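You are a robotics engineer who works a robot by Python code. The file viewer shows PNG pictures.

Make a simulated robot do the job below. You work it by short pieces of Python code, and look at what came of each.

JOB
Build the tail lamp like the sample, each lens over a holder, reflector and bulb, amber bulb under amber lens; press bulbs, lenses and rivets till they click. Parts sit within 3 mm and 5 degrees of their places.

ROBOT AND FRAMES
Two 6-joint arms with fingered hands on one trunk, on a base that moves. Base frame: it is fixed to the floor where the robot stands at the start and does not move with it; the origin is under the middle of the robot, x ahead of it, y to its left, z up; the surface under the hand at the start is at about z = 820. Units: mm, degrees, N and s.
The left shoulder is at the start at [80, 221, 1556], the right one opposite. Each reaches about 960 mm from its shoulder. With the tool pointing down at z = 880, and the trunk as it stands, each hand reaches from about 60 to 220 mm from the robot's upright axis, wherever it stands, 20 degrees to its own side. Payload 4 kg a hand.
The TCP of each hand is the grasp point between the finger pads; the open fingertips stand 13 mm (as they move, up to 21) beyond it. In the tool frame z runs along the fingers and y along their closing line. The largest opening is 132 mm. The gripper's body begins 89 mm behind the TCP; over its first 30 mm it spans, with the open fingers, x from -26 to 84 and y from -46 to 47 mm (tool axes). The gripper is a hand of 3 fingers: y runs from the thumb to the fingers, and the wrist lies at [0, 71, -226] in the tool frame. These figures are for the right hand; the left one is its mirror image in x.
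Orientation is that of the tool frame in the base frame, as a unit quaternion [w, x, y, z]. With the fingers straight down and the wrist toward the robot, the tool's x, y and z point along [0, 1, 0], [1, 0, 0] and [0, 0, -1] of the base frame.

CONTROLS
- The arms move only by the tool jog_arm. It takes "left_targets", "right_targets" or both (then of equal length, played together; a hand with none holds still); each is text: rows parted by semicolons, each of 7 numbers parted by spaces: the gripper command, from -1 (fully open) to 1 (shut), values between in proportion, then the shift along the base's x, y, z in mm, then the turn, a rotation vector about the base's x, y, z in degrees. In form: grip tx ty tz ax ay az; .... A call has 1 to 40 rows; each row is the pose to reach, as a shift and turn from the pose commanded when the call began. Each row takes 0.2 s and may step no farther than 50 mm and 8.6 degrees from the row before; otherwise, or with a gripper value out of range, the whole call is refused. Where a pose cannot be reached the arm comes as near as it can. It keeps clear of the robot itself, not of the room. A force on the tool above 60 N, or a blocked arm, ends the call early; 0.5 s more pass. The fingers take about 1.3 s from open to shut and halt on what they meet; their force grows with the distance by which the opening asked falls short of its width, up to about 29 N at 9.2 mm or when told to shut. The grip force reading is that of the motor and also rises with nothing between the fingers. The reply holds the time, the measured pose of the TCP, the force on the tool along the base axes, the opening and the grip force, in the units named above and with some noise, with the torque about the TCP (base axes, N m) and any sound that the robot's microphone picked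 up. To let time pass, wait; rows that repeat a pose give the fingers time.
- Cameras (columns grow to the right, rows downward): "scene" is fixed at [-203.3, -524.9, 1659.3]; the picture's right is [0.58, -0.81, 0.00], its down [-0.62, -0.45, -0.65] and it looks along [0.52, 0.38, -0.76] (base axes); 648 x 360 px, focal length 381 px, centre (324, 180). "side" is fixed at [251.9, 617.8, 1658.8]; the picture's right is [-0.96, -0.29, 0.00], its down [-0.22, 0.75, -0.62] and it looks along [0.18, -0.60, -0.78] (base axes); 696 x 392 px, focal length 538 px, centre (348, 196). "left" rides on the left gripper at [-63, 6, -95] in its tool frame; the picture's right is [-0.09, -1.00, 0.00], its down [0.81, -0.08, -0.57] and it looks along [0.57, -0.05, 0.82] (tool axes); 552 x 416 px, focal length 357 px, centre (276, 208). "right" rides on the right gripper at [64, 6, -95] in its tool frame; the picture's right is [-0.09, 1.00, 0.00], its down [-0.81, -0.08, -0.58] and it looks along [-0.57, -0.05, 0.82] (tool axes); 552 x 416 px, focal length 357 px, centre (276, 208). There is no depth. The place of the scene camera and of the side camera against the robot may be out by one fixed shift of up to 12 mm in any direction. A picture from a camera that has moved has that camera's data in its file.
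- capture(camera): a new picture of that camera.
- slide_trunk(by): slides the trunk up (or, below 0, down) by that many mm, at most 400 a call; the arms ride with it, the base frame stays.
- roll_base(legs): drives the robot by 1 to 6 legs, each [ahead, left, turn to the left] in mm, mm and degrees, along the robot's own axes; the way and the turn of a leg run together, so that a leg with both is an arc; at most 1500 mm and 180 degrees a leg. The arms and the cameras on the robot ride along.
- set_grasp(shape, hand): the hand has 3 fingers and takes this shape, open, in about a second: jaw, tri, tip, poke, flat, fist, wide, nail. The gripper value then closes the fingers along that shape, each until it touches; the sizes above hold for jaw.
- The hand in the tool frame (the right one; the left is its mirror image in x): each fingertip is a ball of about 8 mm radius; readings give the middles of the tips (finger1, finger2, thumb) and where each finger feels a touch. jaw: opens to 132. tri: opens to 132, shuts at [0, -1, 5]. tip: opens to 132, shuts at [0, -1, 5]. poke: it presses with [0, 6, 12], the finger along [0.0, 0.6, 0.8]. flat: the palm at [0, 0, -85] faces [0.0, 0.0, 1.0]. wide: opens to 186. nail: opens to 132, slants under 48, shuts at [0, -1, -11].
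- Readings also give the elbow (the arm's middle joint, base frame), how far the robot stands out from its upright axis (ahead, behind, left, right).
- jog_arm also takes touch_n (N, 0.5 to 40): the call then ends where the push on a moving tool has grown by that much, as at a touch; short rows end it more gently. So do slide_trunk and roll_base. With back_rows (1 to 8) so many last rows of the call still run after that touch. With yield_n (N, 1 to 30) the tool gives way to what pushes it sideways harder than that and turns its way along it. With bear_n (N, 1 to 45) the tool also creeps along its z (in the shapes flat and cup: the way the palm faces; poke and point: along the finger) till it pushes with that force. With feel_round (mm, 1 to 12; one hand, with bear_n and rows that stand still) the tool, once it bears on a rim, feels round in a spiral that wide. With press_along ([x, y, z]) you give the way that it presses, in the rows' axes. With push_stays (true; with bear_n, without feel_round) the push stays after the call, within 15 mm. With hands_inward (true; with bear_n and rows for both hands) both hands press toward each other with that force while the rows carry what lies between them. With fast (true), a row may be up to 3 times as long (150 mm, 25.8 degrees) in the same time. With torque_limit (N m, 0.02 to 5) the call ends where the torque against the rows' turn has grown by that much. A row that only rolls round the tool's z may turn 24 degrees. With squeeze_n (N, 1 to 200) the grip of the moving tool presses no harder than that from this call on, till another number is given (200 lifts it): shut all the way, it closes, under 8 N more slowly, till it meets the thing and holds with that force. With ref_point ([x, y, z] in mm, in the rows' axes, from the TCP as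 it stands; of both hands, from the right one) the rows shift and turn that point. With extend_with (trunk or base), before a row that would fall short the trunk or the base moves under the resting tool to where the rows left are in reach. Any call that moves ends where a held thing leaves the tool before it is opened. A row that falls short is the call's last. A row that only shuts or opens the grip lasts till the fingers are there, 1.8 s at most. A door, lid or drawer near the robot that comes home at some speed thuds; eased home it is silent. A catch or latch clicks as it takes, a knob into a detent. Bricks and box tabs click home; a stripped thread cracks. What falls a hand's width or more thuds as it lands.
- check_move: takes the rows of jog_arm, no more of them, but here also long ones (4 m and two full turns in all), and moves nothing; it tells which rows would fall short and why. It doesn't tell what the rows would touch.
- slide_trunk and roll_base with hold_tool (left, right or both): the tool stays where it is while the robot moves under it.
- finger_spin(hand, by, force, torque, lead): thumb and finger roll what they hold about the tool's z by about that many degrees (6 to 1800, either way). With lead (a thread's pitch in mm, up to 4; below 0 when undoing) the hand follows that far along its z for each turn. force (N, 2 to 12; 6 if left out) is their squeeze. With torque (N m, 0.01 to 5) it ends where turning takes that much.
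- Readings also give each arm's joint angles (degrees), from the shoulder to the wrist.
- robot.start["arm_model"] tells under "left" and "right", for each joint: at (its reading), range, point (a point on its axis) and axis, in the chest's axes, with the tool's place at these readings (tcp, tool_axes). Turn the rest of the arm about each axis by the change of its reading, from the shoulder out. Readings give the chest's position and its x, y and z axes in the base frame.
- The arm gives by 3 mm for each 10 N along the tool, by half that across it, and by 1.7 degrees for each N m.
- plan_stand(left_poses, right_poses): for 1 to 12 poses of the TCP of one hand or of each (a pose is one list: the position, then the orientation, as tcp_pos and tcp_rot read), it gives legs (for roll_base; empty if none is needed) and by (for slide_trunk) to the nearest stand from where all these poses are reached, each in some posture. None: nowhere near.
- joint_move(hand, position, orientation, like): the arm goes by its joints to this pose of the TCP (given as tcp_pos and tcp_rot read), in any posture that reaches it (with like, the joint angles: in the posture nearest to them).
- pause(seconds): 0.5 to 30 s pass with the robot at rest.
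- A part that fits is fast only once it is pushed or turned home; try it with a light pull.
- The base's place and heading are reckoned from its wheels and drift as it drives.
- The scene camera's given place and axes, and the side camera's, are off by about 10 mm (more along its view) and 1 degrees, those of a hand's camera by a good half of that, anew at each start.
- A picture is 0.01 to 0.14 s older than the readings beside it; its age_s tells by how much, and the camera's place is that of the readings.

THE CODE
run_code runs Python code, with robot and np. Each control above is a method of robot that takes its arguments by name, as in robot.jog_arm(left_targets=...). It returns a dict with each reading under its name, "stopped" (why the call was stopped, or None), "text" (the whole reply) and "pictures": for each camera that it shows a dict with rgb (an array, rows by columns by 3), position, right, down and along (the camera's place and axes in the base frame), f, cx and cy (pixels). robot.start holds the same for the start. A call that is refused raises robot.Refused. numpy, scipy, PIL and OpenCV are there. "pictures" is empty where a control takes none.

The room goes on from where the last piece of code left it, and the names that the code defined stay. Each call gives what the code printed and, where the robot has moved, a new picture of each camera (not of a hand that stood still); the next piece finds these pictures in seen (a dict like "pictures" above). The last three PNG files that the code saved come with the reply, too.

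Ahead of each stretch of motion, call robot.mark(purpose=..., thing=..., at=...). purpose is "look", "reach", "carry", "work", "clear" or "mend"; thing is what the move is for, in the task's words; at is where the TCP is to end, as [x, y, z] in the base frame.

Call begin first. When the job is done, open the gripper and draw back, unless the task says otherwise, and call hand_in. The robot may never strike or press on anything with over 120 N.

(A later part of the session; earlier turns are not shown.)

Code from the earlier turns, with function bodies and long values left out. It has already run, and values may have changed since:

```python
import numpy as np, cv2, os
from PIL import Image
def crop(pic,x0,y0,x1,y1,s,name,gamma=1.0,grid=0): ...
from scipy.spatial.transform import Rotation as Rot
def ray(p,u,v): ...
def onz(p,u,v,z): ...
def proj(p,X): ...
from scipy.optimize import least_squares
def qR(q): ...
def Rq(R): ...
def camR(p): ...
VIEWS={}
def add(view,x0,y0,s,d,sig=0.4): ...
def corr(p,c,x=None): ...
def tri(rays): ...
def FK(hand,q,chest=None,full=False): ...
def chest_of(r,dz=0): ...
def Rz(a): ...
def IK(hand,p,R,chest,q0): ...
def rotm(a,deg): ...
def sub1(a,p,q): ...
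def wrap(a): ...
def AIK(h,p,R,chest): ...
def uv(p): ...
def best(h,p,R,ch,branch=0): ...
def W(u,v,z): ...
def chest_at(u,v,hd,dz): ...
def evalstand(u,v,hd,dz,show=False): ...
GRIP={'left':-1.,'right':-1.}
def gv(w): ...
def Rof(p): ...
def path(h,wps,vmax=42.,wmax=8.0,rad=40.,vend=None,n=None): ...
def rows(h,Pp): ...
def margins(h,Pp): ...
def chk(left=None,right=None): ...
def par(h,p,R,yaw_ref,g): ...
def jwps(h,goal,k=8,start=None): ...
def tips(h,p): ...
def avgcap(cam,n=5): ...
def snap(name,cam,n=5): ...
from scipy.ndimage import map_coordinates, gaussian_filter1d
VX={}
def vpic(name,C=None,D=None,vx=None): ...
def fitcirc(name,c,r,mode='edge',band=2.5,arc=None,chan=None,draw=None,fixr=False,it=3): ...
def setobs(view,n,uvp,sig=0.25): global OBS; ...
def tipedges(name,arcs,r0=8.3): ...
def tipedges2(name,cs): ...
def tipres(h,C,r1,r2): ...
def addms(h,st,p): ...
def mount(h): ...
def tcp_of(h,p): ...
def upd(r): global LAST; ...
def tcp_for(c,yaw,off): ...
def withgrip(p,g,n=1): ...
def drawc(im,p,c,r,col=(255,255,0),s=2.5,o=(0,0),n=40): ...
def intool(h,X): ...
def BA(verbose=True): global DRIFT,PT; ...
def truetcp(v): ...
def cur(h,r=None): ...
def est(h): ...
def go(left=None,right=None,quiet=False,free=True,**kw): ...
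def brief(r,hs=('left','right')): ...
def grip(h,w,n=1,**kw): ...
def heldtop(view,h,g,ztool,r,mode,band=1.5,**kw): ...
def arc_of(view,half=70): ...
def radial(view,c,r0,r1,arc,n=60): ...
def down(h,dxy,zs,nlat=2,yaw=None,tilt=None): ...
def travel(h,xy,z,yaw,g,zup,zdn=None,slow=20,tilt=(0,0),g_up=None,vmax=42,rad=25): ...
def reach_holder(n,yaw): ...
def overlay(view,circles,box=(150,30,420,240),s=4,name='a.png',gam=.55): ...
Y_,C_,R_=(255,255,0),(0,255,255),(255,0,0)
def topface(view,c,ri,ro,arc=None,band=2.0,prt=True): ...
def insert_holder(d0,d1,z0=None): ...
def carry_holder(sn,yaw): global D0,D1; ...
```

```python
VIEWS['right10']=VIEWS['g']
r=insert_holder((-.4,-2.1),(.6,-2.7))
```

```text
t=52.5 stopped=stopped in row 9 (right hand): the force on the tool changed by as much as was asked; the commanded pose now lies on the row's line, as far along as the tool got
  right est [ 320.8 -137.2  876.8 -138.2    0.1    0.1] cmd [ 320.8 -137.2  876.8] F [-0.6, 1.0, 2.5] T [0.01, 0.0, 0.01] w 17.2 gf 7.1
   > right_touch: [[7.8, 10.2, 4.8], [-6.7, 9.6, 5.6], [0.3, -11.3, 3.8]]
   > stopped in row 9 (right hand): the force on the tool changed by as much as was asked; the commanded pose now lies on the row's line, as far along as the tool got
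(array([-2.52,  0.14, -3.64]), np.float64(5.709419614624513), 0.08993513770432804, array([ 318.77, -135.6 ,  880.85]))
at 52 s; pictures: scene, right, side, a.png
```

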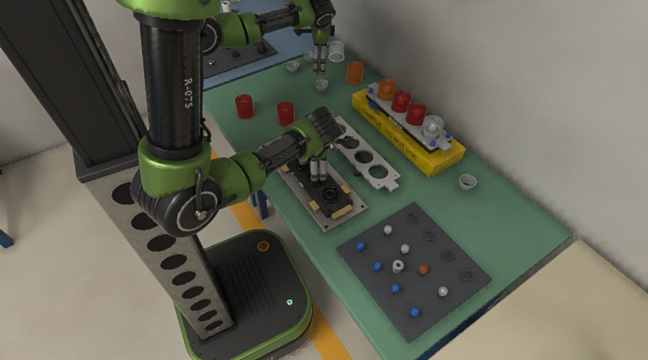

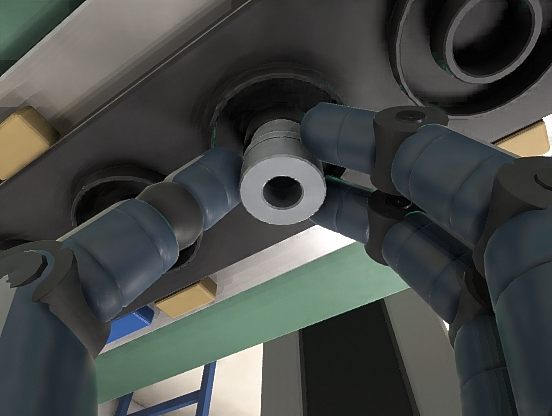

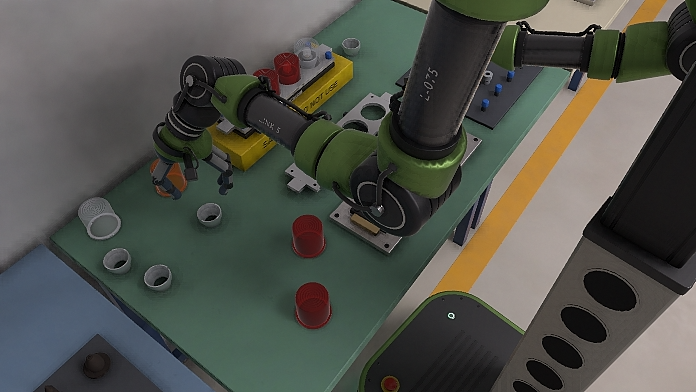

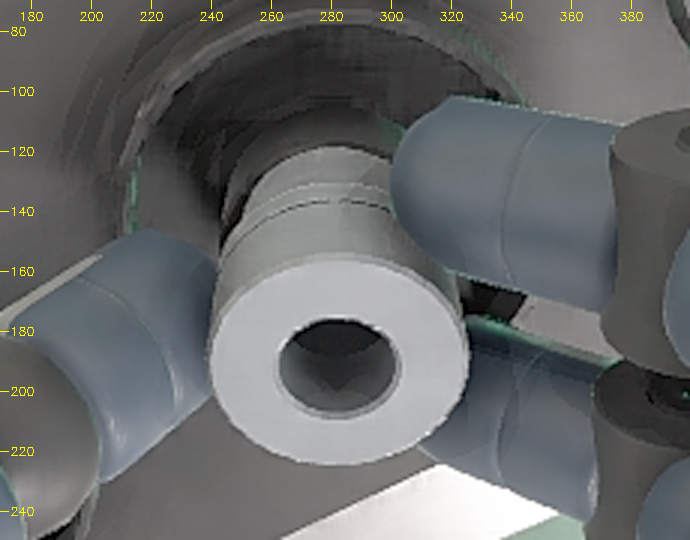

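```python
for zt_ in (-4,-5,-6):
    a=heldtop('g','right',(283,192),zt_,11.55,'inbright',2.5);b=heldtop('g','right',(284,145),27.4+zt_,9.3,'inbright',1.5,arc=arc_of('g',50),fixr=True);print(zt_,a,b)
s4=topface('g',PT['S4'],10.4,12.7,band=3)[0];print(s4,PT['S4'],'-> S3',s4+PT['S3']-PT['S4'])
s=topface('g',[*PT['S3'][:2],850],22.7,24.2,arc=arc_of('g',60),band=3)[0];print(s)
overlay('g',[(s4,10.4,Y_),(s4,12.7,Y_),(s4+PT['S3']-PT['S4'],12.7,Y_),(s4+PT['S3']-PT['S4'],10.4,C_),(s,24.2,C_)],(200,0,552,240),4,gam=.45)
```

```text
-4 (array([-1.84,  0.14, -4.  ]), np.float64(11.89802645332644), 0.1606255421835101, array([ 319.22, -136.11,  881.2 ])) (array([-0.25, -0.05, 23.4 ]), 9.3, 0.09809327978080162, array([ 320.38, -137.12,  853.8 ]))
-5 (array([-1.21,  0.18, -5.  ]), np.float64(11.76433864209534), 0.15837247037446822, array([ 319.62, -136.61,  882.2 ])) (array([ 0.13,  0.03, 22.4 ]), 9.3, 0.09807090761035386, array([ 320.58, -137.46,  854.8 ]))
-6 (array([-0.57,  0.22, -6.  ]), np.float64(11.62228694888706), 0.15546790686575296, array([ 320.02, -137.12,  883.2 ])) (array([ 0.51,  0.09, 21.4 ]), 9.3, 0.09651278481655545, array([ 320.79, -137.78,  855.8 ]))
[ 293.59 -199.37  856.88] [ 292.75 -199.49  856.88] -> S3 [ 318.69 -136.06  856.95]
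[ 319.57 -136.14  850.  ]
at 52 s; pictures: a.png
```

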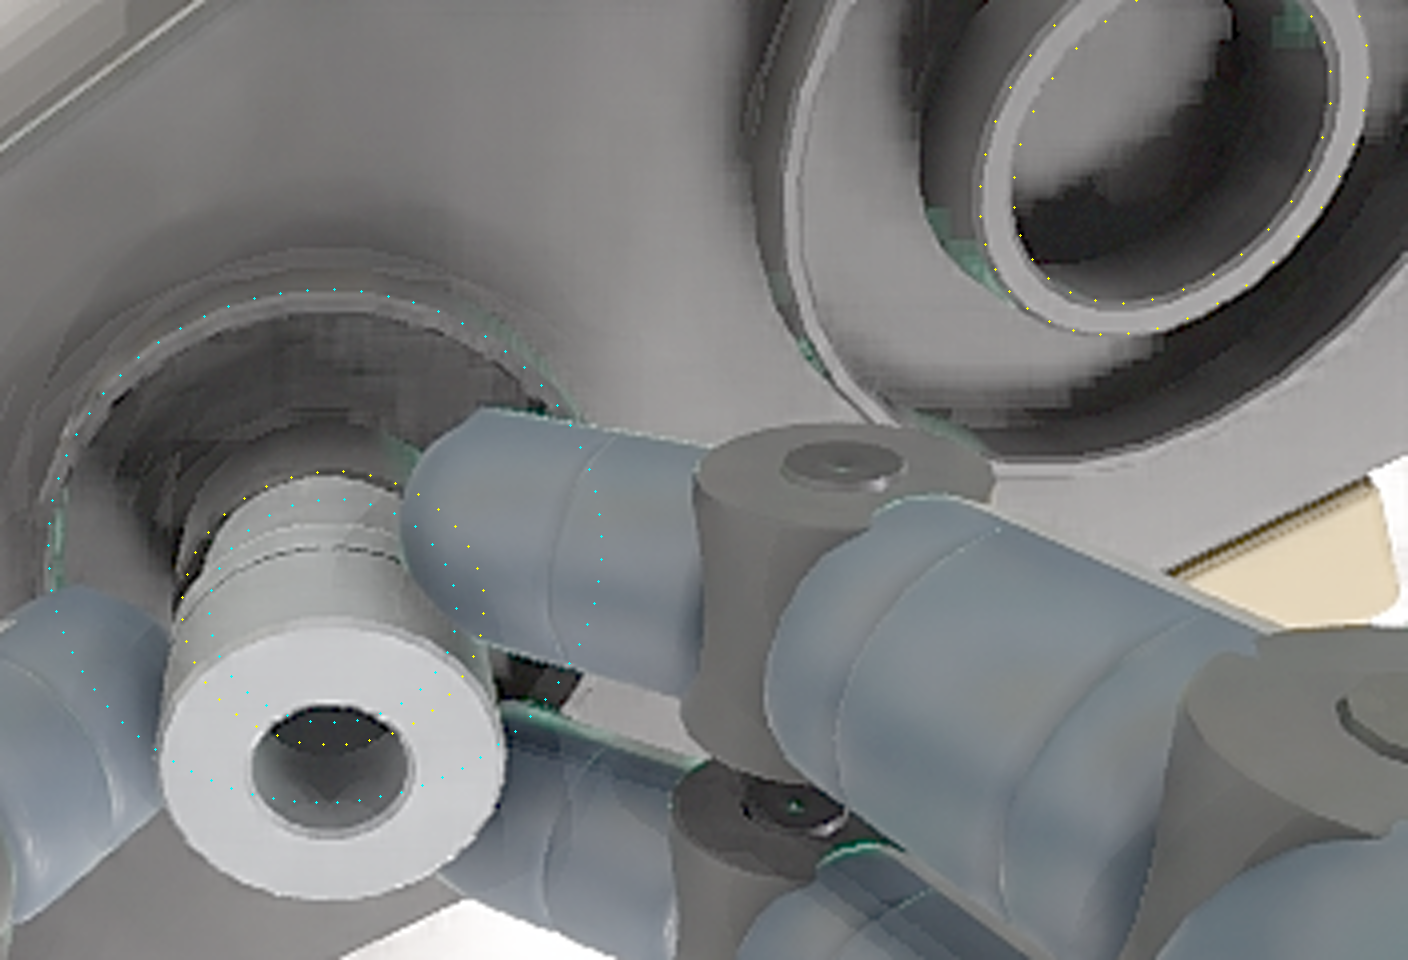

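```python
p=down('right',(-1.9,1.5),[878,878,876.5,874.5,872,869.5,867,865.5,864,862.5,861])
robot.mark(purpose='mend',thing='holder',at=[*p[-1][:2],864])
r=go(right=p,touch_n=5)
snap('g','right');crop(VIEWS['g']['pic'],170,70,400,250,3,'a.png',0.6,20)
print(heldtop('g','right',(283,192),-7,11.55,'inbright',2.5))
```

```text
t=54.2 stopped=stopped in row 6 (right hand): the force on the tool changed by as much as was asked; the commanded pose now lies on the row's line, as far along as the tool got
  right est [ 319.2 -136.2  875.4 -138.2    0.1    0.1] cmd [ 319.2 -136.2  875.4] F [0.1, 1.2, 1.6] T [0.0, -0.02, 0.01] w 17.2 gf 6.4
   > right_touch: [[7.2, 9.8, 5.4], [-7.2, 10.1, 5.6], [-0.1, -11.6, 4.8]]
   > stopped in row 6 (right hand): the force on the tool changed by as much as was asked; the commanded pose now lies on the row's line, as far along as the tool got
(array([-0.85, -0.09, -7.  ]), np.float64(11.071289071008476), 0.37144348845737696, array([ 318.97, -135.64,  882.73]))
at 54 s; pictures: scene, side, a.png
```

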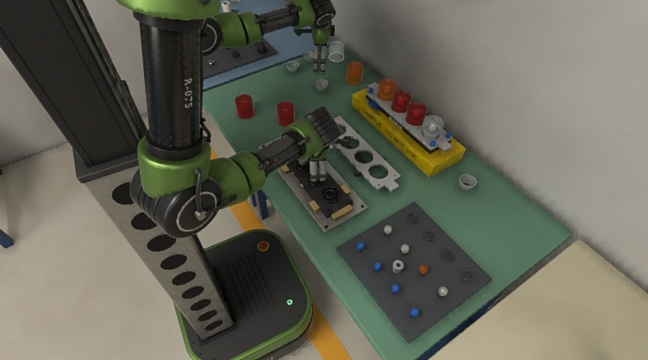

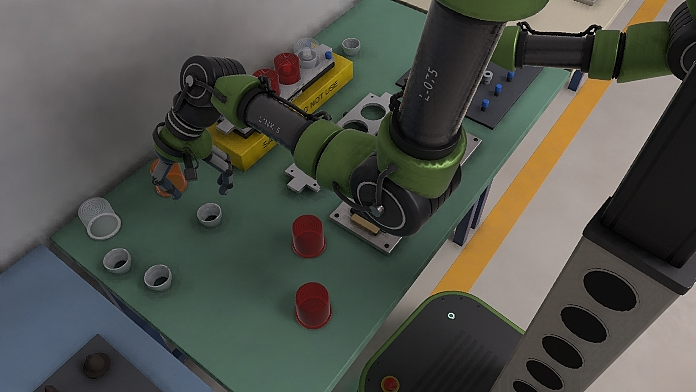

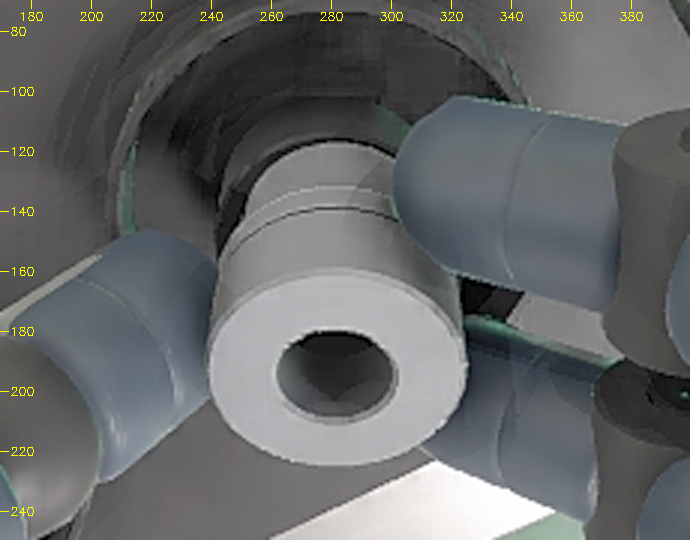

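```python
def circ3(c,ax,d,r,ang,p):
    """points of the circle at depth d below c along -ax; angle 0 faces the camera"""
    o=c-ax*d; e1=p['position']-o; e1-=ax*(e1@ax); e1/=np.linalg.norm(e1); e2=np.cross(ax,e1)
    t=np.radians(ang)[:,None]; return o+r*(np.cos(t)*e1+np.sin(t)*e2),o
def axof(t): 
    a=np.array([np.tan(np.radians(t[0])),np.tan(np.radians(t[1])),1.]); return a/np.linalg.norm(a)
def fitmodel(view,c,model,tilt=(0,0),bands=(5,3,2,1.5),zsig=50,tsig=20,chan=None,free=None,draw=None,box=(200,70,380,250),s_=5):
    """model: list of [depth,radius,(a0,a1),mode]; fits top centre and tilt (or the model's own numbers if free is given)"""
    p=vpic(view);im=p['rgb'].astype(float); g=im.mean(2) if chan is None else im@np.array(chan,float)
    model=[list(m) for m in model]; x=np.r_[c,tilt].astype(float); x0=x.copy()
    if free: x=np.r_[x,[model[i][j] for i,j in free]]
    def pts(x):
        M=[list(m) for m in model]
        if free:
            for (i,j),v in zip(free,x[5:]): M[i][j]=v
        out=[]
        for d,r_,arc,mode in M:
            ang=np.arange(arc[0],arc[1],3.); X,o=circ3(x[:3],axof(x[3:5]),d,r_,ang,p); X2,_=circ3(x[:3],axof(x[3:5]),d,r_,ang+.5,p)
            q=proj(p,X); t=proj(p,X2)-q; n=np.stack([t[:,1],-t[:,0]],1); n/=np.linalg.norm(n,axis=1)[:,None]
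            n*=np.sign(((q-proj(p,o))*n).sum(1))[:,None]; out.append((q,n))
        return out
    for b in bands:
        E=[];tt=np.arange(-b,b+.01,.1)
        for (q,n),m in zip(pts(x),model):
            Q=q[:,None]+n[:,None]*tt[None,:,None]-.5; I=map_coordinates(g,[Q[...,1],Q[...,0]],order=3,mode='nearest')
            G=gaussian_filter1d(I,5,axis=1,order=1,mode='nearest'); L=gaussian_filter1d(I,6,axis=1,order=2,mode='nearest')
            Sg={'edge':np.abs(G),'inbright':-G,'indark':G,'ridge':-L,'valley':L}[m[3]]; j=Sg.argmax(1)
            ok=(j>0)&(j<len(tt)-1)&(q[:,0]>2)&(q[:,1]>2)&(q[:,0]<g.shape[1]-2)&(q[:,1]<g.shape[0]-2); E.append((q+n*tt[j][:,None],n,ok))
        def f(x):
            r=[(((q-e)*n).sum(1))[ok] for (q,_),(e,n,ok) in zip(pts(x),E)]
            pr=(x[:5]-x0[:5])/([1e-3]*5 if free else [50,50,zsig,tsig,tsig])
            return np.concatenate(r+[pr])
        s=least_squares(f,x,loss='cauchy',f_scale=.5); x=s.x
    if draw:
        X0,Y0,X1,Y1=box; I=cv2.resize((255*(p['rgb'][Y0:Y1,X0:X1]/255.)**.55).astype(np.uint8),None,fx=s_,fy=s_,interpolation=cv2.INTER_CUBIC)
        for q,n in pts(x):
            for a in q[::2]: cv2.circle(I,(int((a[0]-X0)*s_),int((a[1]-Y0)*s_)),1,R_,-1)
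        Image.fromarray(I).save(draw)
    return x,float(np.median(np.abs(s.fun[:-5])))
HM=[[0,11.5,(-70,70),'inbright'],[0,5.6,(-80,80),'indark'],[0,5.8,(100,260),'indark'],[.3,11.8,(110,250),'inbright'],[10.5,12,(-45,55),'valley'],[27.4,9.3,(-45,45),'inbright']]
x,e=fitmodel('right5',PT['Ha2'],HM,free=[(0,1),(1,1),(2,1),(3,1),(4,0),(5,1)],bands=(3,2,1.5),draw='a.png');print(x,e)
for (i,j),v in zip([(0,1),(1,1),(2,1),(3,1),(4,0),(5,1)],x[5:]): HM[i][j]=v
def heldfit(view,h,model,c_tool,L,tilt=(0,0),**kw):
    Pt,Rt=tcp_of(h,corr(VIEWS[view]['pic'],None,VX.get(view,np.zeros(6))))
    x,e=fitmodel(view,Pt+Rt@np.array(c_tool,float),model,tilt,**kw); top=x[:3]; bot=top-axof(x[3:5])*L
    print(view,'top',top.round(2),'tilt',x[3:5].round(1),'bottom',bot.round(2),'| tool top',(Rt.T@(top-Pt)).round(2),'bottom',(Rt.T@(bot-Pt)).round(2),'err',round(e,2))
    return top,bot,x[3:5]
heldfit('right6','right',HM,(-.7,1.5,-3.65),27.4);heldfit('right8','right',HM,(-.6,2.3,-4),27.4);heldfit('right10','right',HM,(-1.4,.8,-4),27.4)
heldfit('g','right',HM,(-1.5,0,-6),27.4,tilt=(-5,5),draw='b.png')
```

```text
[ 318.7  -376.28  854.8     0.     -0.     11.53    5.64    5.7    11.62
    9.7     9.24] 0.20184097179560784
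right6 top [368.3  -10.27 903.98] tilt [ 0.4 -0.2] bottom [368.1  -10.19 876.58] | tool top [-0.45  1.35 -4.14] bottom [-0.73  1.29 23.26] err 0.2
right8 top [343.29 -74.29 903.18] tilt [-3.7  2. ] bottom [345.07 -75.27 875.86] | tool top [-0.15  1.91 -4.86] bottom [ 1.8   1.5  22.47] err 0.21
right10 top [ 318.89 -133.32  904.65] tilt [-2.9  2.2] bottom [ 320.29 -134.36  877.3 ] | tool top [-0.29  0.66 -6.02] bottom [ 1.42  0.3  21.32] err 0.22
g top [ 318.72 -135.17  882.66] tilt [-3.5  6.4] bottom [ 320.38 -138.22  855.49] | tool top [-1.37 -0.22 -6.93] bottom [ 2.07  0.56 20.24] err 0.23
at 54 s; pictures: a.png, b.png
```

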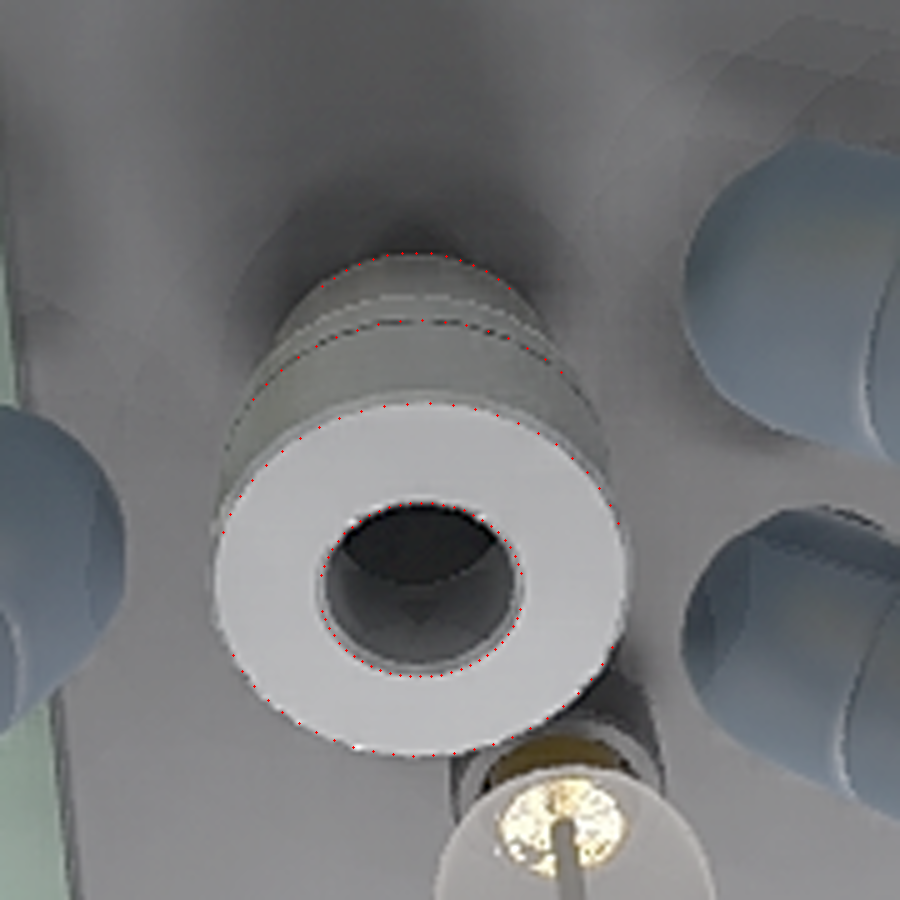

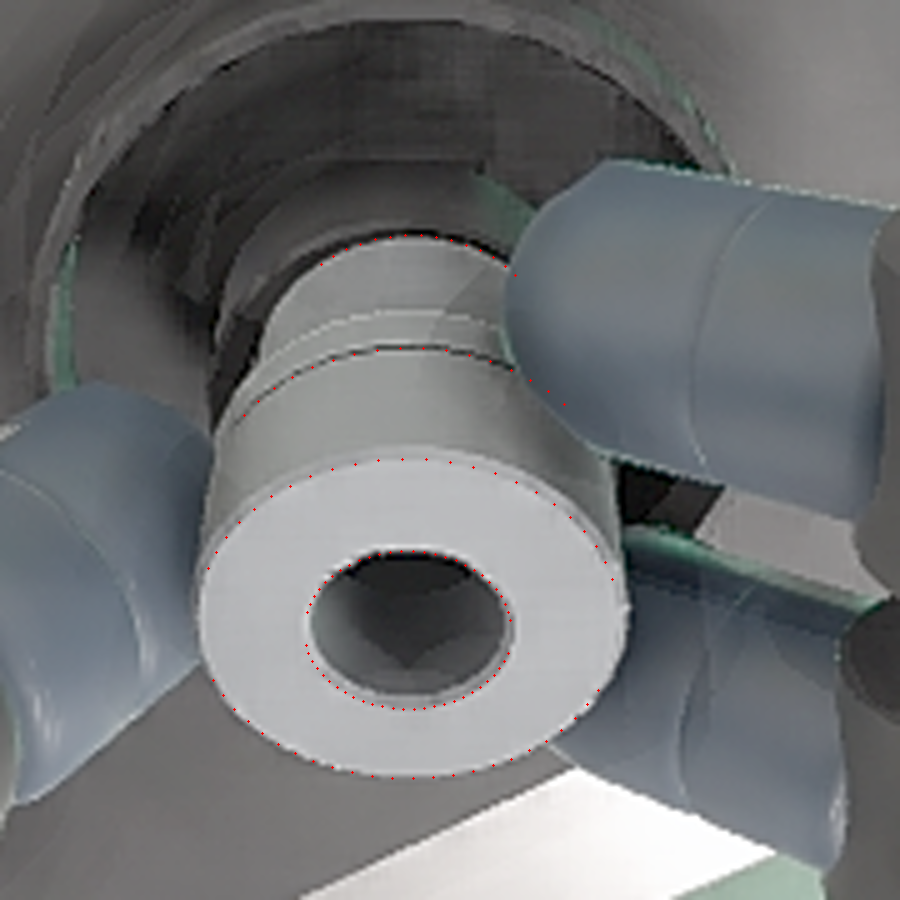

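```python
def aim(h,view,bot,tilt,target,gain=1.):
    """commanded pose that stands the held part plumb with its point `bot` at target (both in the view's frame)"""
    Pt,Rt=tcp_of(h,corr(VIEWS[view]['pic'],None,VX.get(view,np.zeros(6))))
    dR=Rot.from_rotvec(gain*np.radians([tilt[1],-tilt[0],0])).as_matrix()
    Pn=np.array(target)-dR@(np.array(bot)-Pt); c=cur(h)
    return par(h,c[:3]+Pn-Pt,dR@Rof(c),c[3],c[6])
top,bot,tl=heldfit('g','right',HM,(-1.5,0,-6),27.4,tilt=(-5,5))
s4=topface('g',PT['S4'],10.4,12.7,band=3)[0];s3=s4+PT['S3']-PT['S4']
s=topface('g',[*PT['S3'][:2],850],22.7,24.2,arc=arc_of('g',60),band=3)[0];print(s3,s)
tg=np.r_[.5*(s3+s)[:2],861]
q=aim('right','g',bot,tl,tg);print(q)
c0=cur('right');m=c0.copy();m[2]+=4.5
p=np.array([m,.5*(m+q)+[0,0,.5,0,0,0,0],q])
robot.mark(purpose='mend',thing='holder',at=q[:3].tolist())
r=go(right=p);snap('g','right')
top,bot,tl=heldfit('g','right',HM,(-1.5,0,-6.9),27.4,draw='b.png')
s4=topface('g',PT['S4'],10.4,12.7,band=3)[0];s3=s4+PT['S3']-PT['S4']
s=topface('g',[*PT['S3'][:2],850],22.7,24.2,arc=arc_of('g',60),band=3)[0];print(s3,s)
overlay('g',[(s4,10.4,Y_),(s4,12.7,Y_),(s3,12.7,Y_),(s,24.2,C_)],(200,0,552,240),3.5,gam=.45)
```

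```text
g top [ 318.72 -135.17  882.66] tilt [-3.5  6.4] bottom [ 320.38 -138.22  855.49] | tool top [-1.37 -0.22 -6.93] bottom [ 2.07  0.56 20.24] err 0.23
[ 318.85 -135.58  856.95] [ 320.13 -135.74  850.  ]
[ 319.58 -135.87  881.06 -138.18    6.49    3.6     0.78]
t=55.3 stopped=None
  right est [ 318.6 -136.7  879.6 -138.2    6.4    3.6] cmd [ 319.6 -135.9  881.1] F [0.4, -0.1, -0.9] T [0.0, 0.01, 0.03] w 17.1 gf 6.5
   > right_touch: [[7.4, 9.9, 5.3], [-7.1, 10.0, 4.6], [0.6, -10.1, 3.8]]
g top [ 317.65 -136.81  886.23] tilt [-1.3  0.7] bottom [ 318.28 -137.14  858.84] | tool top [-1.48  0.23 -6.41] bottom [ 2.6   0.75 20.68] err 0.27
[ 318.13 -136.7   856.95] [ 318.69 -136.62  850.  ]
at 55 s; pictures: scene, right, side, b.png, a.png
```

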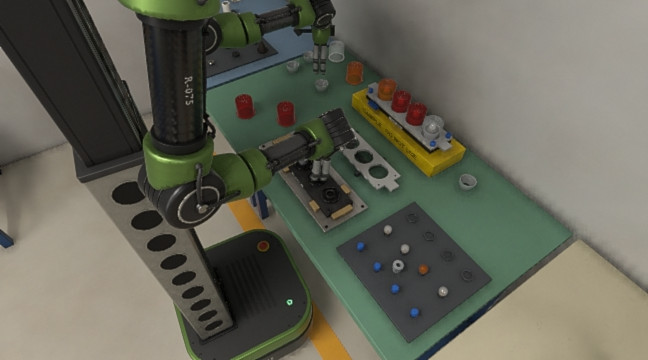

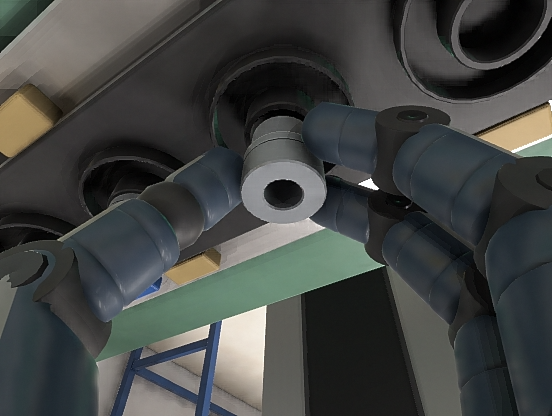

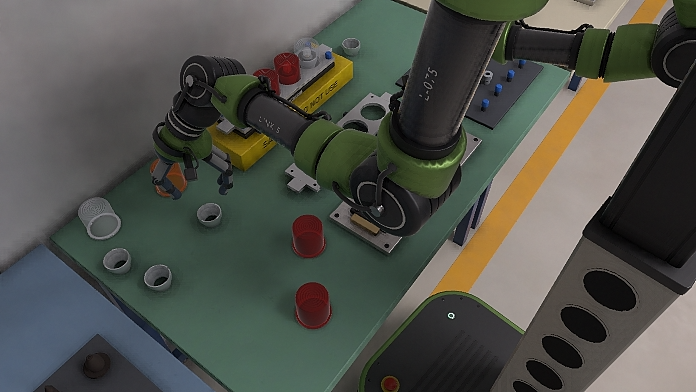

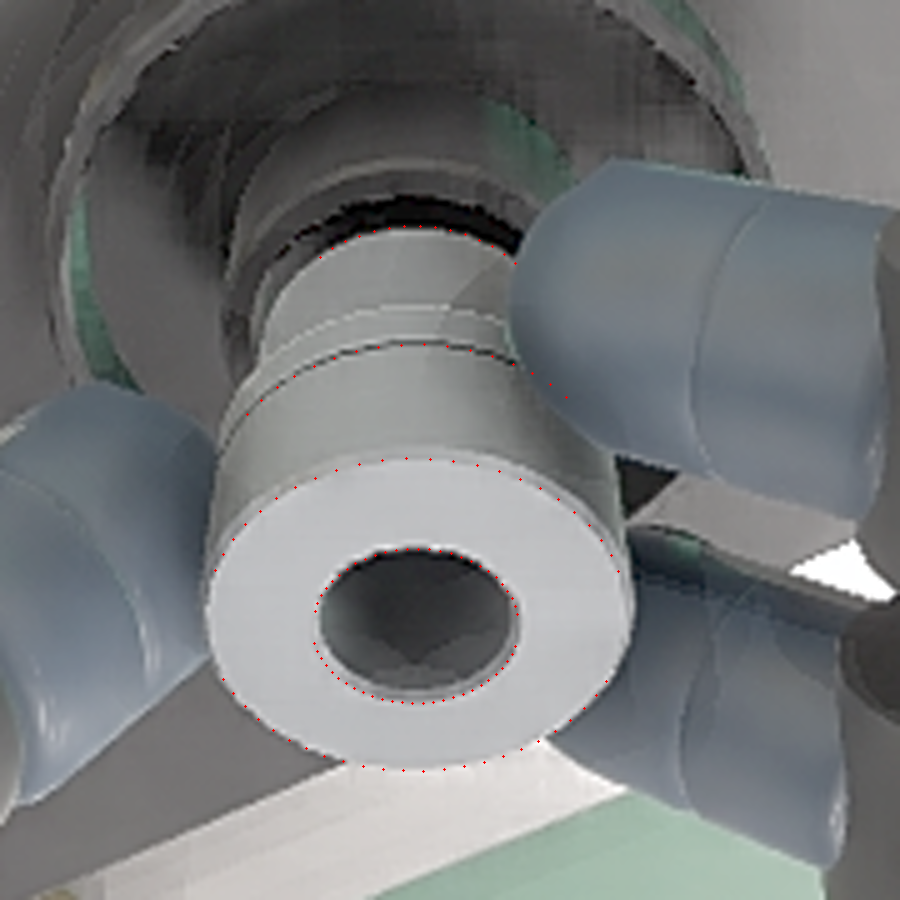

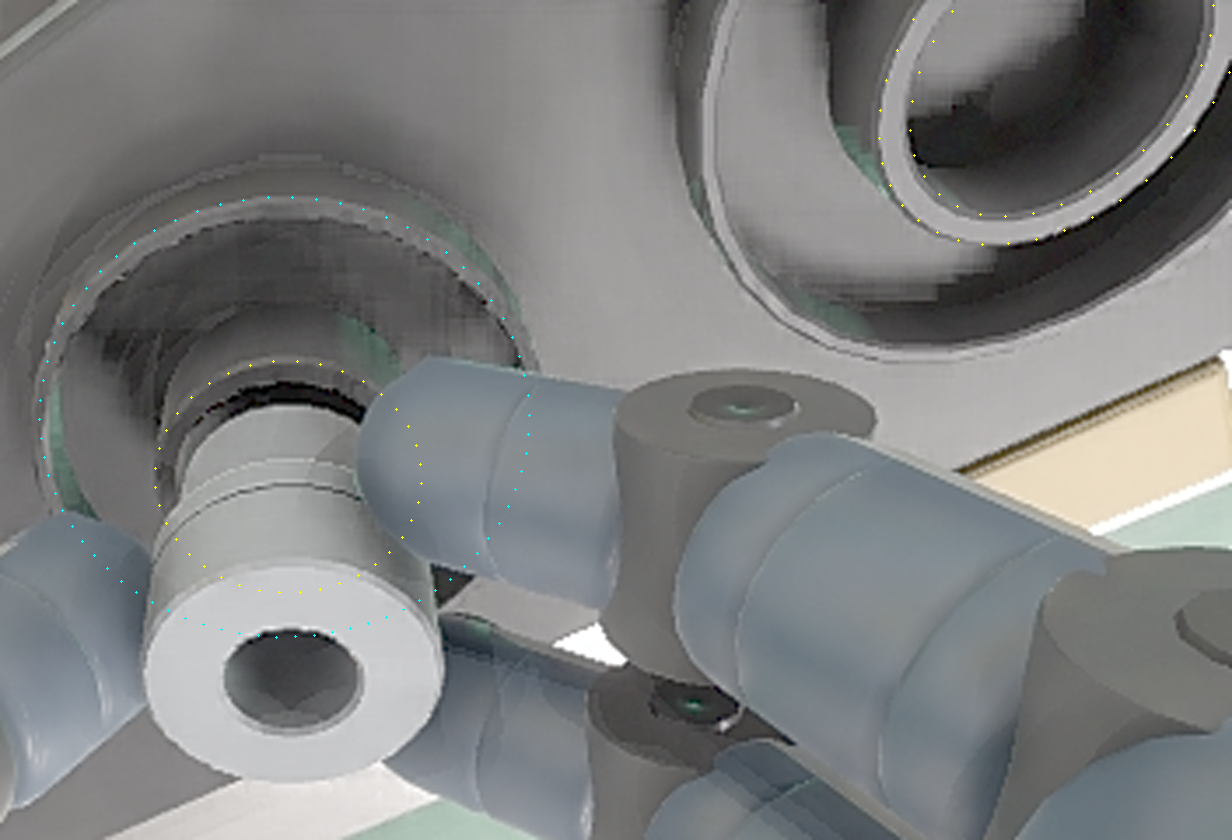

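```python
p=down('right',(-.1,.4),[879.5,877.5,875,872,869.5,867.5,866,864.5,863,861.5])
robot.mark(purpose='carry',thing='holder',at=[*p[-1][:2],866])
r=go(right=p,touch_n=4);snap('g','right')
top,bot,tl=heldfit('g','right',HM[:5],(-1.5,0,-6.9),27.4,draw='b.png',s_=3)
```

```text
t=57.9 stopped=stopped in row 10 (right hand): the force on the tool changed by as much as was asked; the commanded pose now lies on the row's line, as far along as the tool got
  right est [ 318.9 -136.3  865.5 -138.2    6.5    3.5] cmd [ 318.9 -136.3  865.5] F [-1.0, 0.5, 1.5] T [-0.03, -0.01, 0.01] w 16.9 gf 7.3
   > right_touch: [[8.8, 12.4, 6.6], [-6.4, 10.1, 6.5], [-0.7, -11.8, 4.7]]
   > stopped in row 10 (right hand): the force on the tool changed by as much as was asked; the commanded pose now lies on the row's line, as far along as the tool got
g top [ 318.83 -137.56  871.89] tilt [-0.7 -0.1] bottom [ 319.16 -137.5   844.49] | tool top [-0.58  0.55 -6.76] bottom [ 3.02  1.08 20.4 ] err 0.18
at 58 s; pictures: scene, right, side, b.png
```

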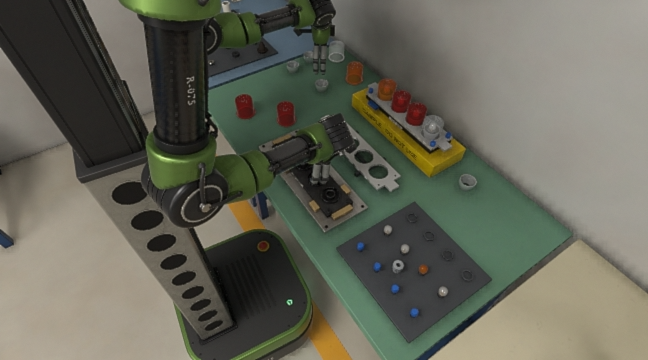

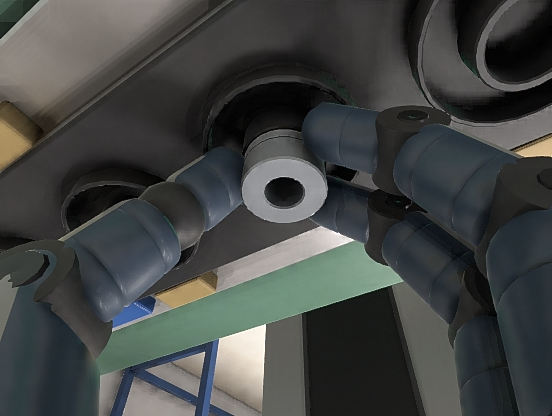

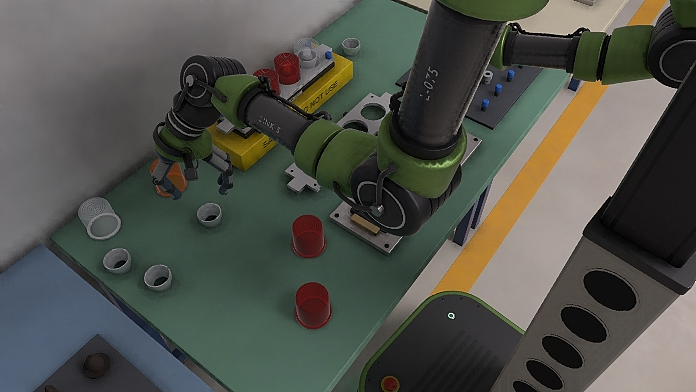

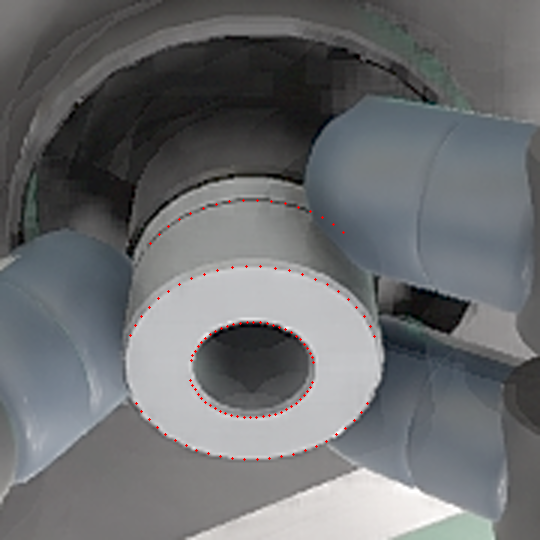

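```python
def reach_holder(n,yaw,z=852.8):
    xy=tcp_for(PT[n],yaw,(-.2,1.3))
    p=travel('right',xy,z,yaw,gv(33),915,905,slow=22)
    print(margins('right',p))
    robot.mark(purpose='reach',thing='holder',at=[*xy,z])
    r=go(right=p)
    snap('g','right')
    heldfit('g','right',HM,(0,1.5,-3),27.4,tsig=.5,draw='a.png',s_=3)
robot.mark(purpose='clear',thing='holder',at=cur('right')[:3].tolist())
grip('right',33,quiet=True)
reach_holder('Hd',-137)
```

```text
44/1 39/3 37/3 34/5 29/5 24/5 19/5 16/5 13/5 11/5 14/5 15/5 16/5 17/5 18/5
t=62.9 stopped=None
  right est [ 215.5 -442.5  852.4 -137.2   -0.     0.1] cmd [ 215.8 -442.7  852.7] F [0.3, 0.6, -0.8] T [0.03, 0.0, -0.02] w 32.6 gf 0.1
g top [ 214.99 -442.93  855.92] tilt [-0.1 -0.2] bottom [ 215.03 -442.84  828.52] | tool top [ 0.18  0.94 -3.14] bottom [ 0.16  0.82 24.26] err 0.16
at 63 s; pictures: scene, right, side, a.png
```

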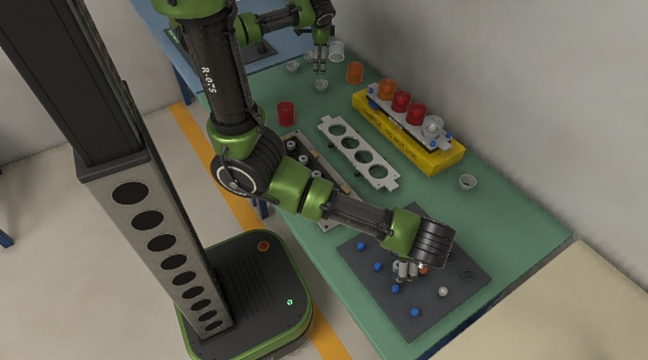

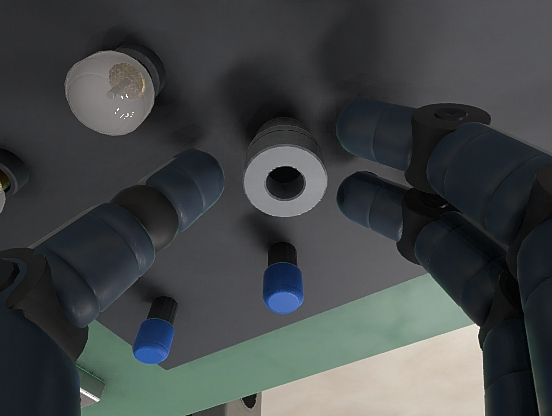

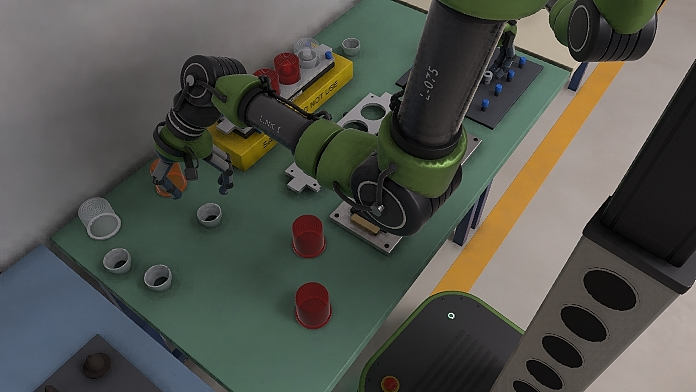

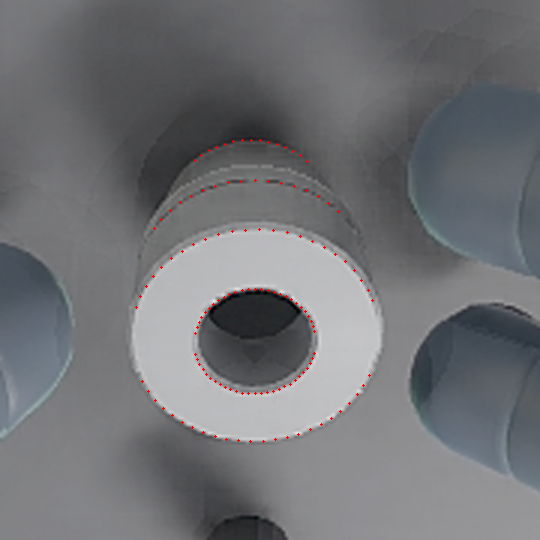

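```python
VIEWS['right11']=VIEWS.pop('g')
SM=[[0,10.45,(0,360),'indark'],[0,12.6,(0,360),'inbright'],[6,22.9,(0,360),'indark'],[6,24.1,(0,360),'inbright']]
for v,n in (('right8','S3'),('right10','S4')):
    c=topface(v,PT[n],10.4,12.7,band=3)[0]
    x,e=fitmodel(v,c,SM[:2],bands=(2,1.5),tsig=.01,zsig=.01);print(v,x,e)
    y,e=fitmodel(v,x[:3],SM,bands=(3,2,1.5),free=[(0,1),(1,1),(2,0),(2,1),(3,0),(3,1)],draw='b.png',box=(370,0,552,130),s_=6);print(y[5:],e)
robot.mark(purpose='reach',thing='holder',at=cur('right')[:3].tolist())
r=grip('right',14.8,squeeze_n=7)
if 13<r['right_width']<22 and r['right_gripper_force']>3:
    c0=cur('right');g=GRIP['right'];yaw=-137; xy=tcp_for(PT['S4'],yaw,(0,1.3))
    p=path('right',[[c0[0],c0[1],912,c0[3],0,0,g],[*xy,910,yaw,0,0,g],[*xy,889,yaw,0,0,g]],rad=[20,16],vmax=36)
    print(margins('right',p))
    robot.mark(purpose='carry',thing='holder',at=[*xy,867])
    r=go(right=p); snap('g','right')
    top,bot,tl=heldfit('g','right',HM,(-.3,1.3,-3.2),27.4)
    s=topface('g',PT['S4'],10.4,12.7,arc=arc_of('g',70),band=3)[0]
    s2=topface('g',[*PT['S4'][:2],850],22.7,24.2,arc=arc_of('g',60),band=3)[0];print(s,s2)
    overlay('g',[(s,10.4,Y_),(s,12.7,Y_),(s2,24.2,C_),(bot,9.3,R_)],s=3.5,gam=.45)
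```

```text
right8 [ 318.81 -136.91  856.95    0.     -0.  ] 0.39328796325435444
[10.62 12.5   5.02 23.73  6.73 24.12] 0.2994454491916134
right10 [ 293.76 -198.42  856.88    0.      0.  ] 0.47763226190949293
[10.68 12.5   5.38 23.92  7.36 24.42] 0.2999974041323977
t=64.1 stopped=None
  right est [ 215.5 -442.3  852.5 -137.2   -0.1    0. ] cmd [ 215.8 -442.7  852.7] F [0.1, 0.7, 0.0] T [0.0, 0.02, -0.03] w 17.6 gf 6.9
   > left_mean force: [0.02, 0.19, 0.37]
   > right_mean force: [0.21, -0.12, -0.14]
   > right_touch: [[6.9, 10.9, 6.3], [-7.0, 10.9, 5.5], [-0.2, -8.4, 5.1]]
16/5 13/5 11/5 13/5 16/5 20/5 24/5 30/5 35/5 36/3 38/3 39/3
t=67.1 stopped=None
  right est [ 293.3 -197.   888.8 -137.3   -0.1   -0.1] cmd [ 293.6 -198.2  889. ] F [-0.6, 0.5, -1.0] T [0.0, -0.02, -0.01] w 17.9 gf 7.2
   > right_touch: [[6.8, 10.4, 5.5], [-6.1, 10.5, 6.4], [0.2, -9.7, 4.7]]
g top [ 291.59 -198.98  892.34] tilt [-2.1 -1.5] bottom [ 292.57 -198.24  864.96] | tool top [ 0.2   2.66 -3.79] bottom [ 0.28  1.43 23.58] err 0.18
[ 294.31 -199.05  856.88] [ 294.55 -199.13  850.  ]
at 67 s; pictures: scene, right, side, b.png, a.png
```

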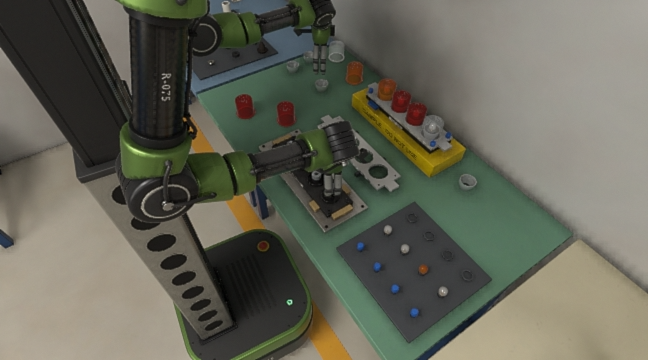

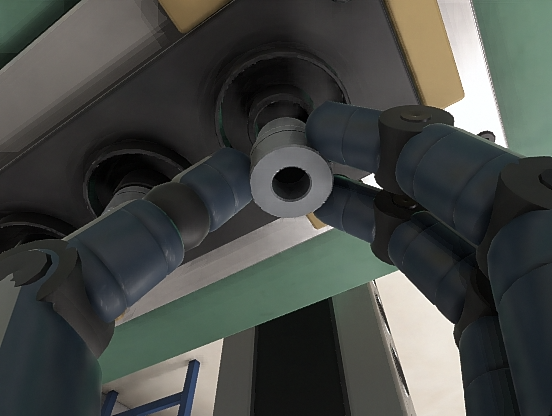

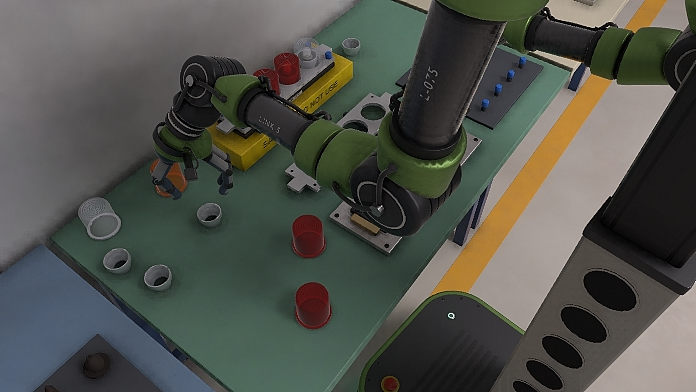

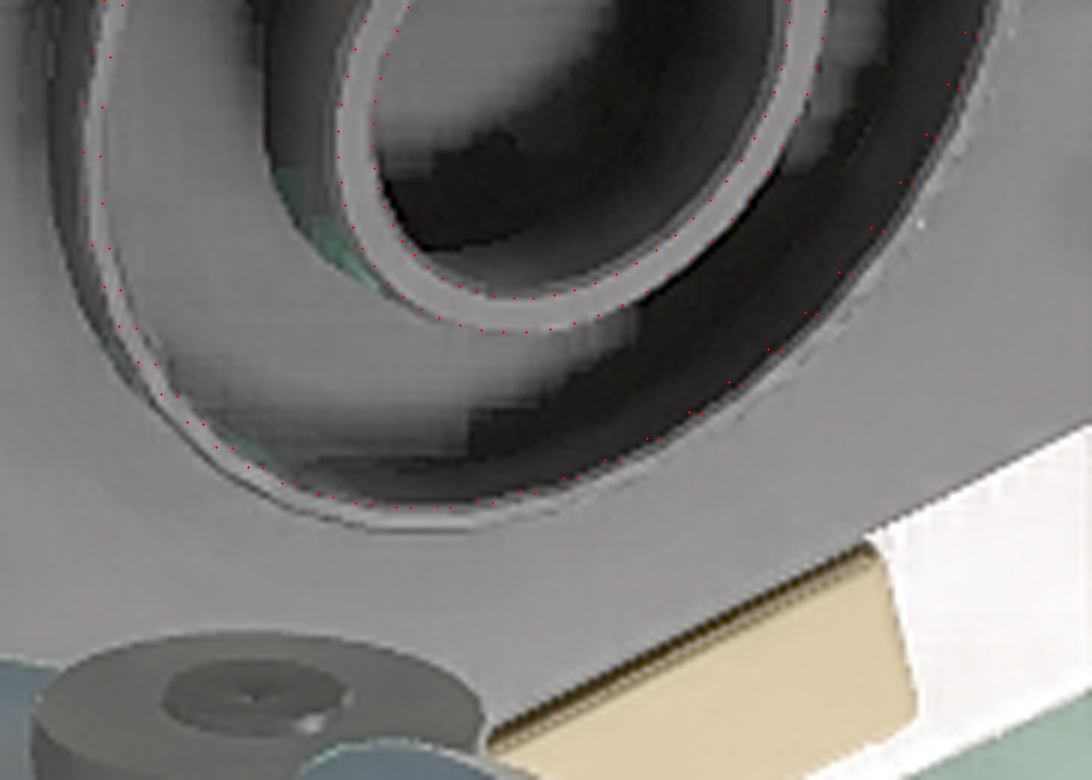

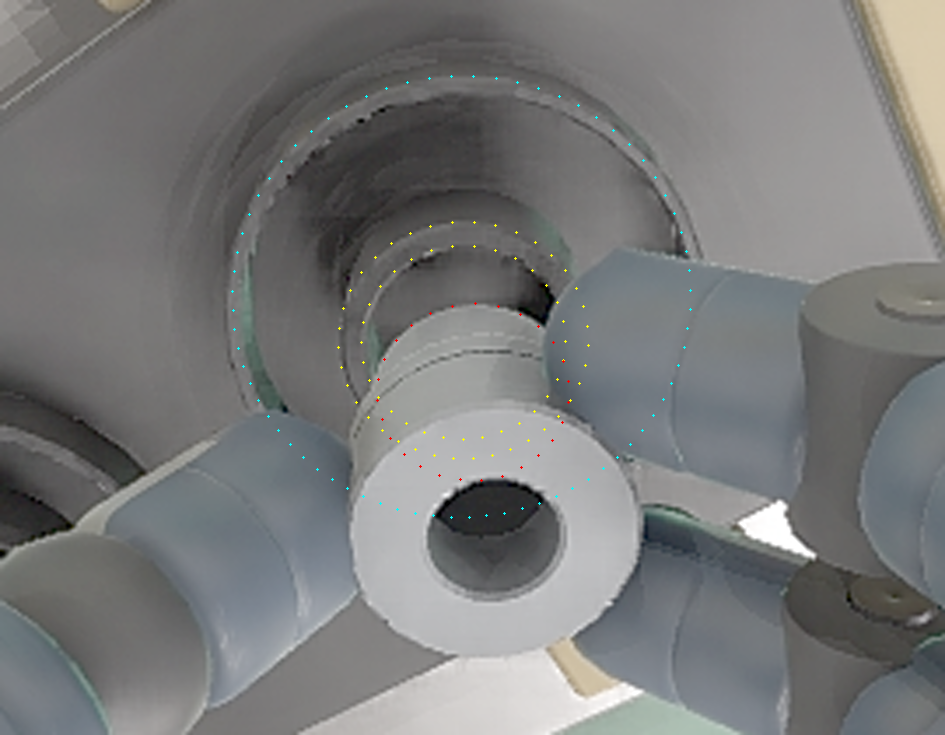

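```python
q=aim('right','g',bot,tl,np.r_[s[:2]+[-.2,.1],860.5]);c0=cur('right')
r=go(right=[c0+.6*(q-c0),q]);snap('g','right')
top,bot,tl=heldfit('g','right',HM,(.2,2.6,-3.8),27.4)
s=topface('g',PT['S4'],10.4,12.7,arc=arc_of('g',70),band=3)[0]
s2=topface('g',[*PT['S4'][:2],850],22.7,24.2,arc=arc_of('g',60),band=3)[0];print(s,s2)
overlay('g',[(s,10.4,Y_),(s,12.7,Y_),(s2,24.2,C_),(bot,9.3,R_)],s=3.5,gam=.45,name='b.png')
d=(s-bot)[:2];print(d)
if np.linalg.norm(d)<1.2 and np.linalg.norm((s-s2)[:2])<1.2:
    z=cur('right')[2]-(bot[2]-860.5)
    r=go(right=down('right',.8*d,z-np.array([1.2,3,5.5,8.5,11.5,14,15.8,17.3,18.8,20.3,21.8])),touch_n=4);snap('g','right')
    top,bot,tl=heldfit('g','right',HM[:5],(0,2,-3.8),27.4,draw='a.png',s_=3)
```

```text
t=67.9 stopped=None
  right est [ 296.1 -198.1  884.2 -136.9   -2.     2. ] cmd [ 296.  -198.3  884.4] F [1.3, 0.3, -0.3] T [0.0, 0.01, 0.01] w 17.9 gf 7.1
   > right_touch: [[6.5, 10.7, 6.7], [-7.1, 10.7, 6.6], [0.5, -8.8, 4.4]]
g top [ 294.63 -200.32  887.51] tilt [-0.1  0.3] bottom [ 294.68 -200.45  860.11] | tool top [ 0.25  2.67 -3.78] bottom [ 0.34  1.4  23.59] err 0.14
[ 292.95 -198.73  856.88] [ 294.39 -200.49  850.  ]
[-1.73  1.72]
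at 68 s; pictures: scene, right, side, b.png
```

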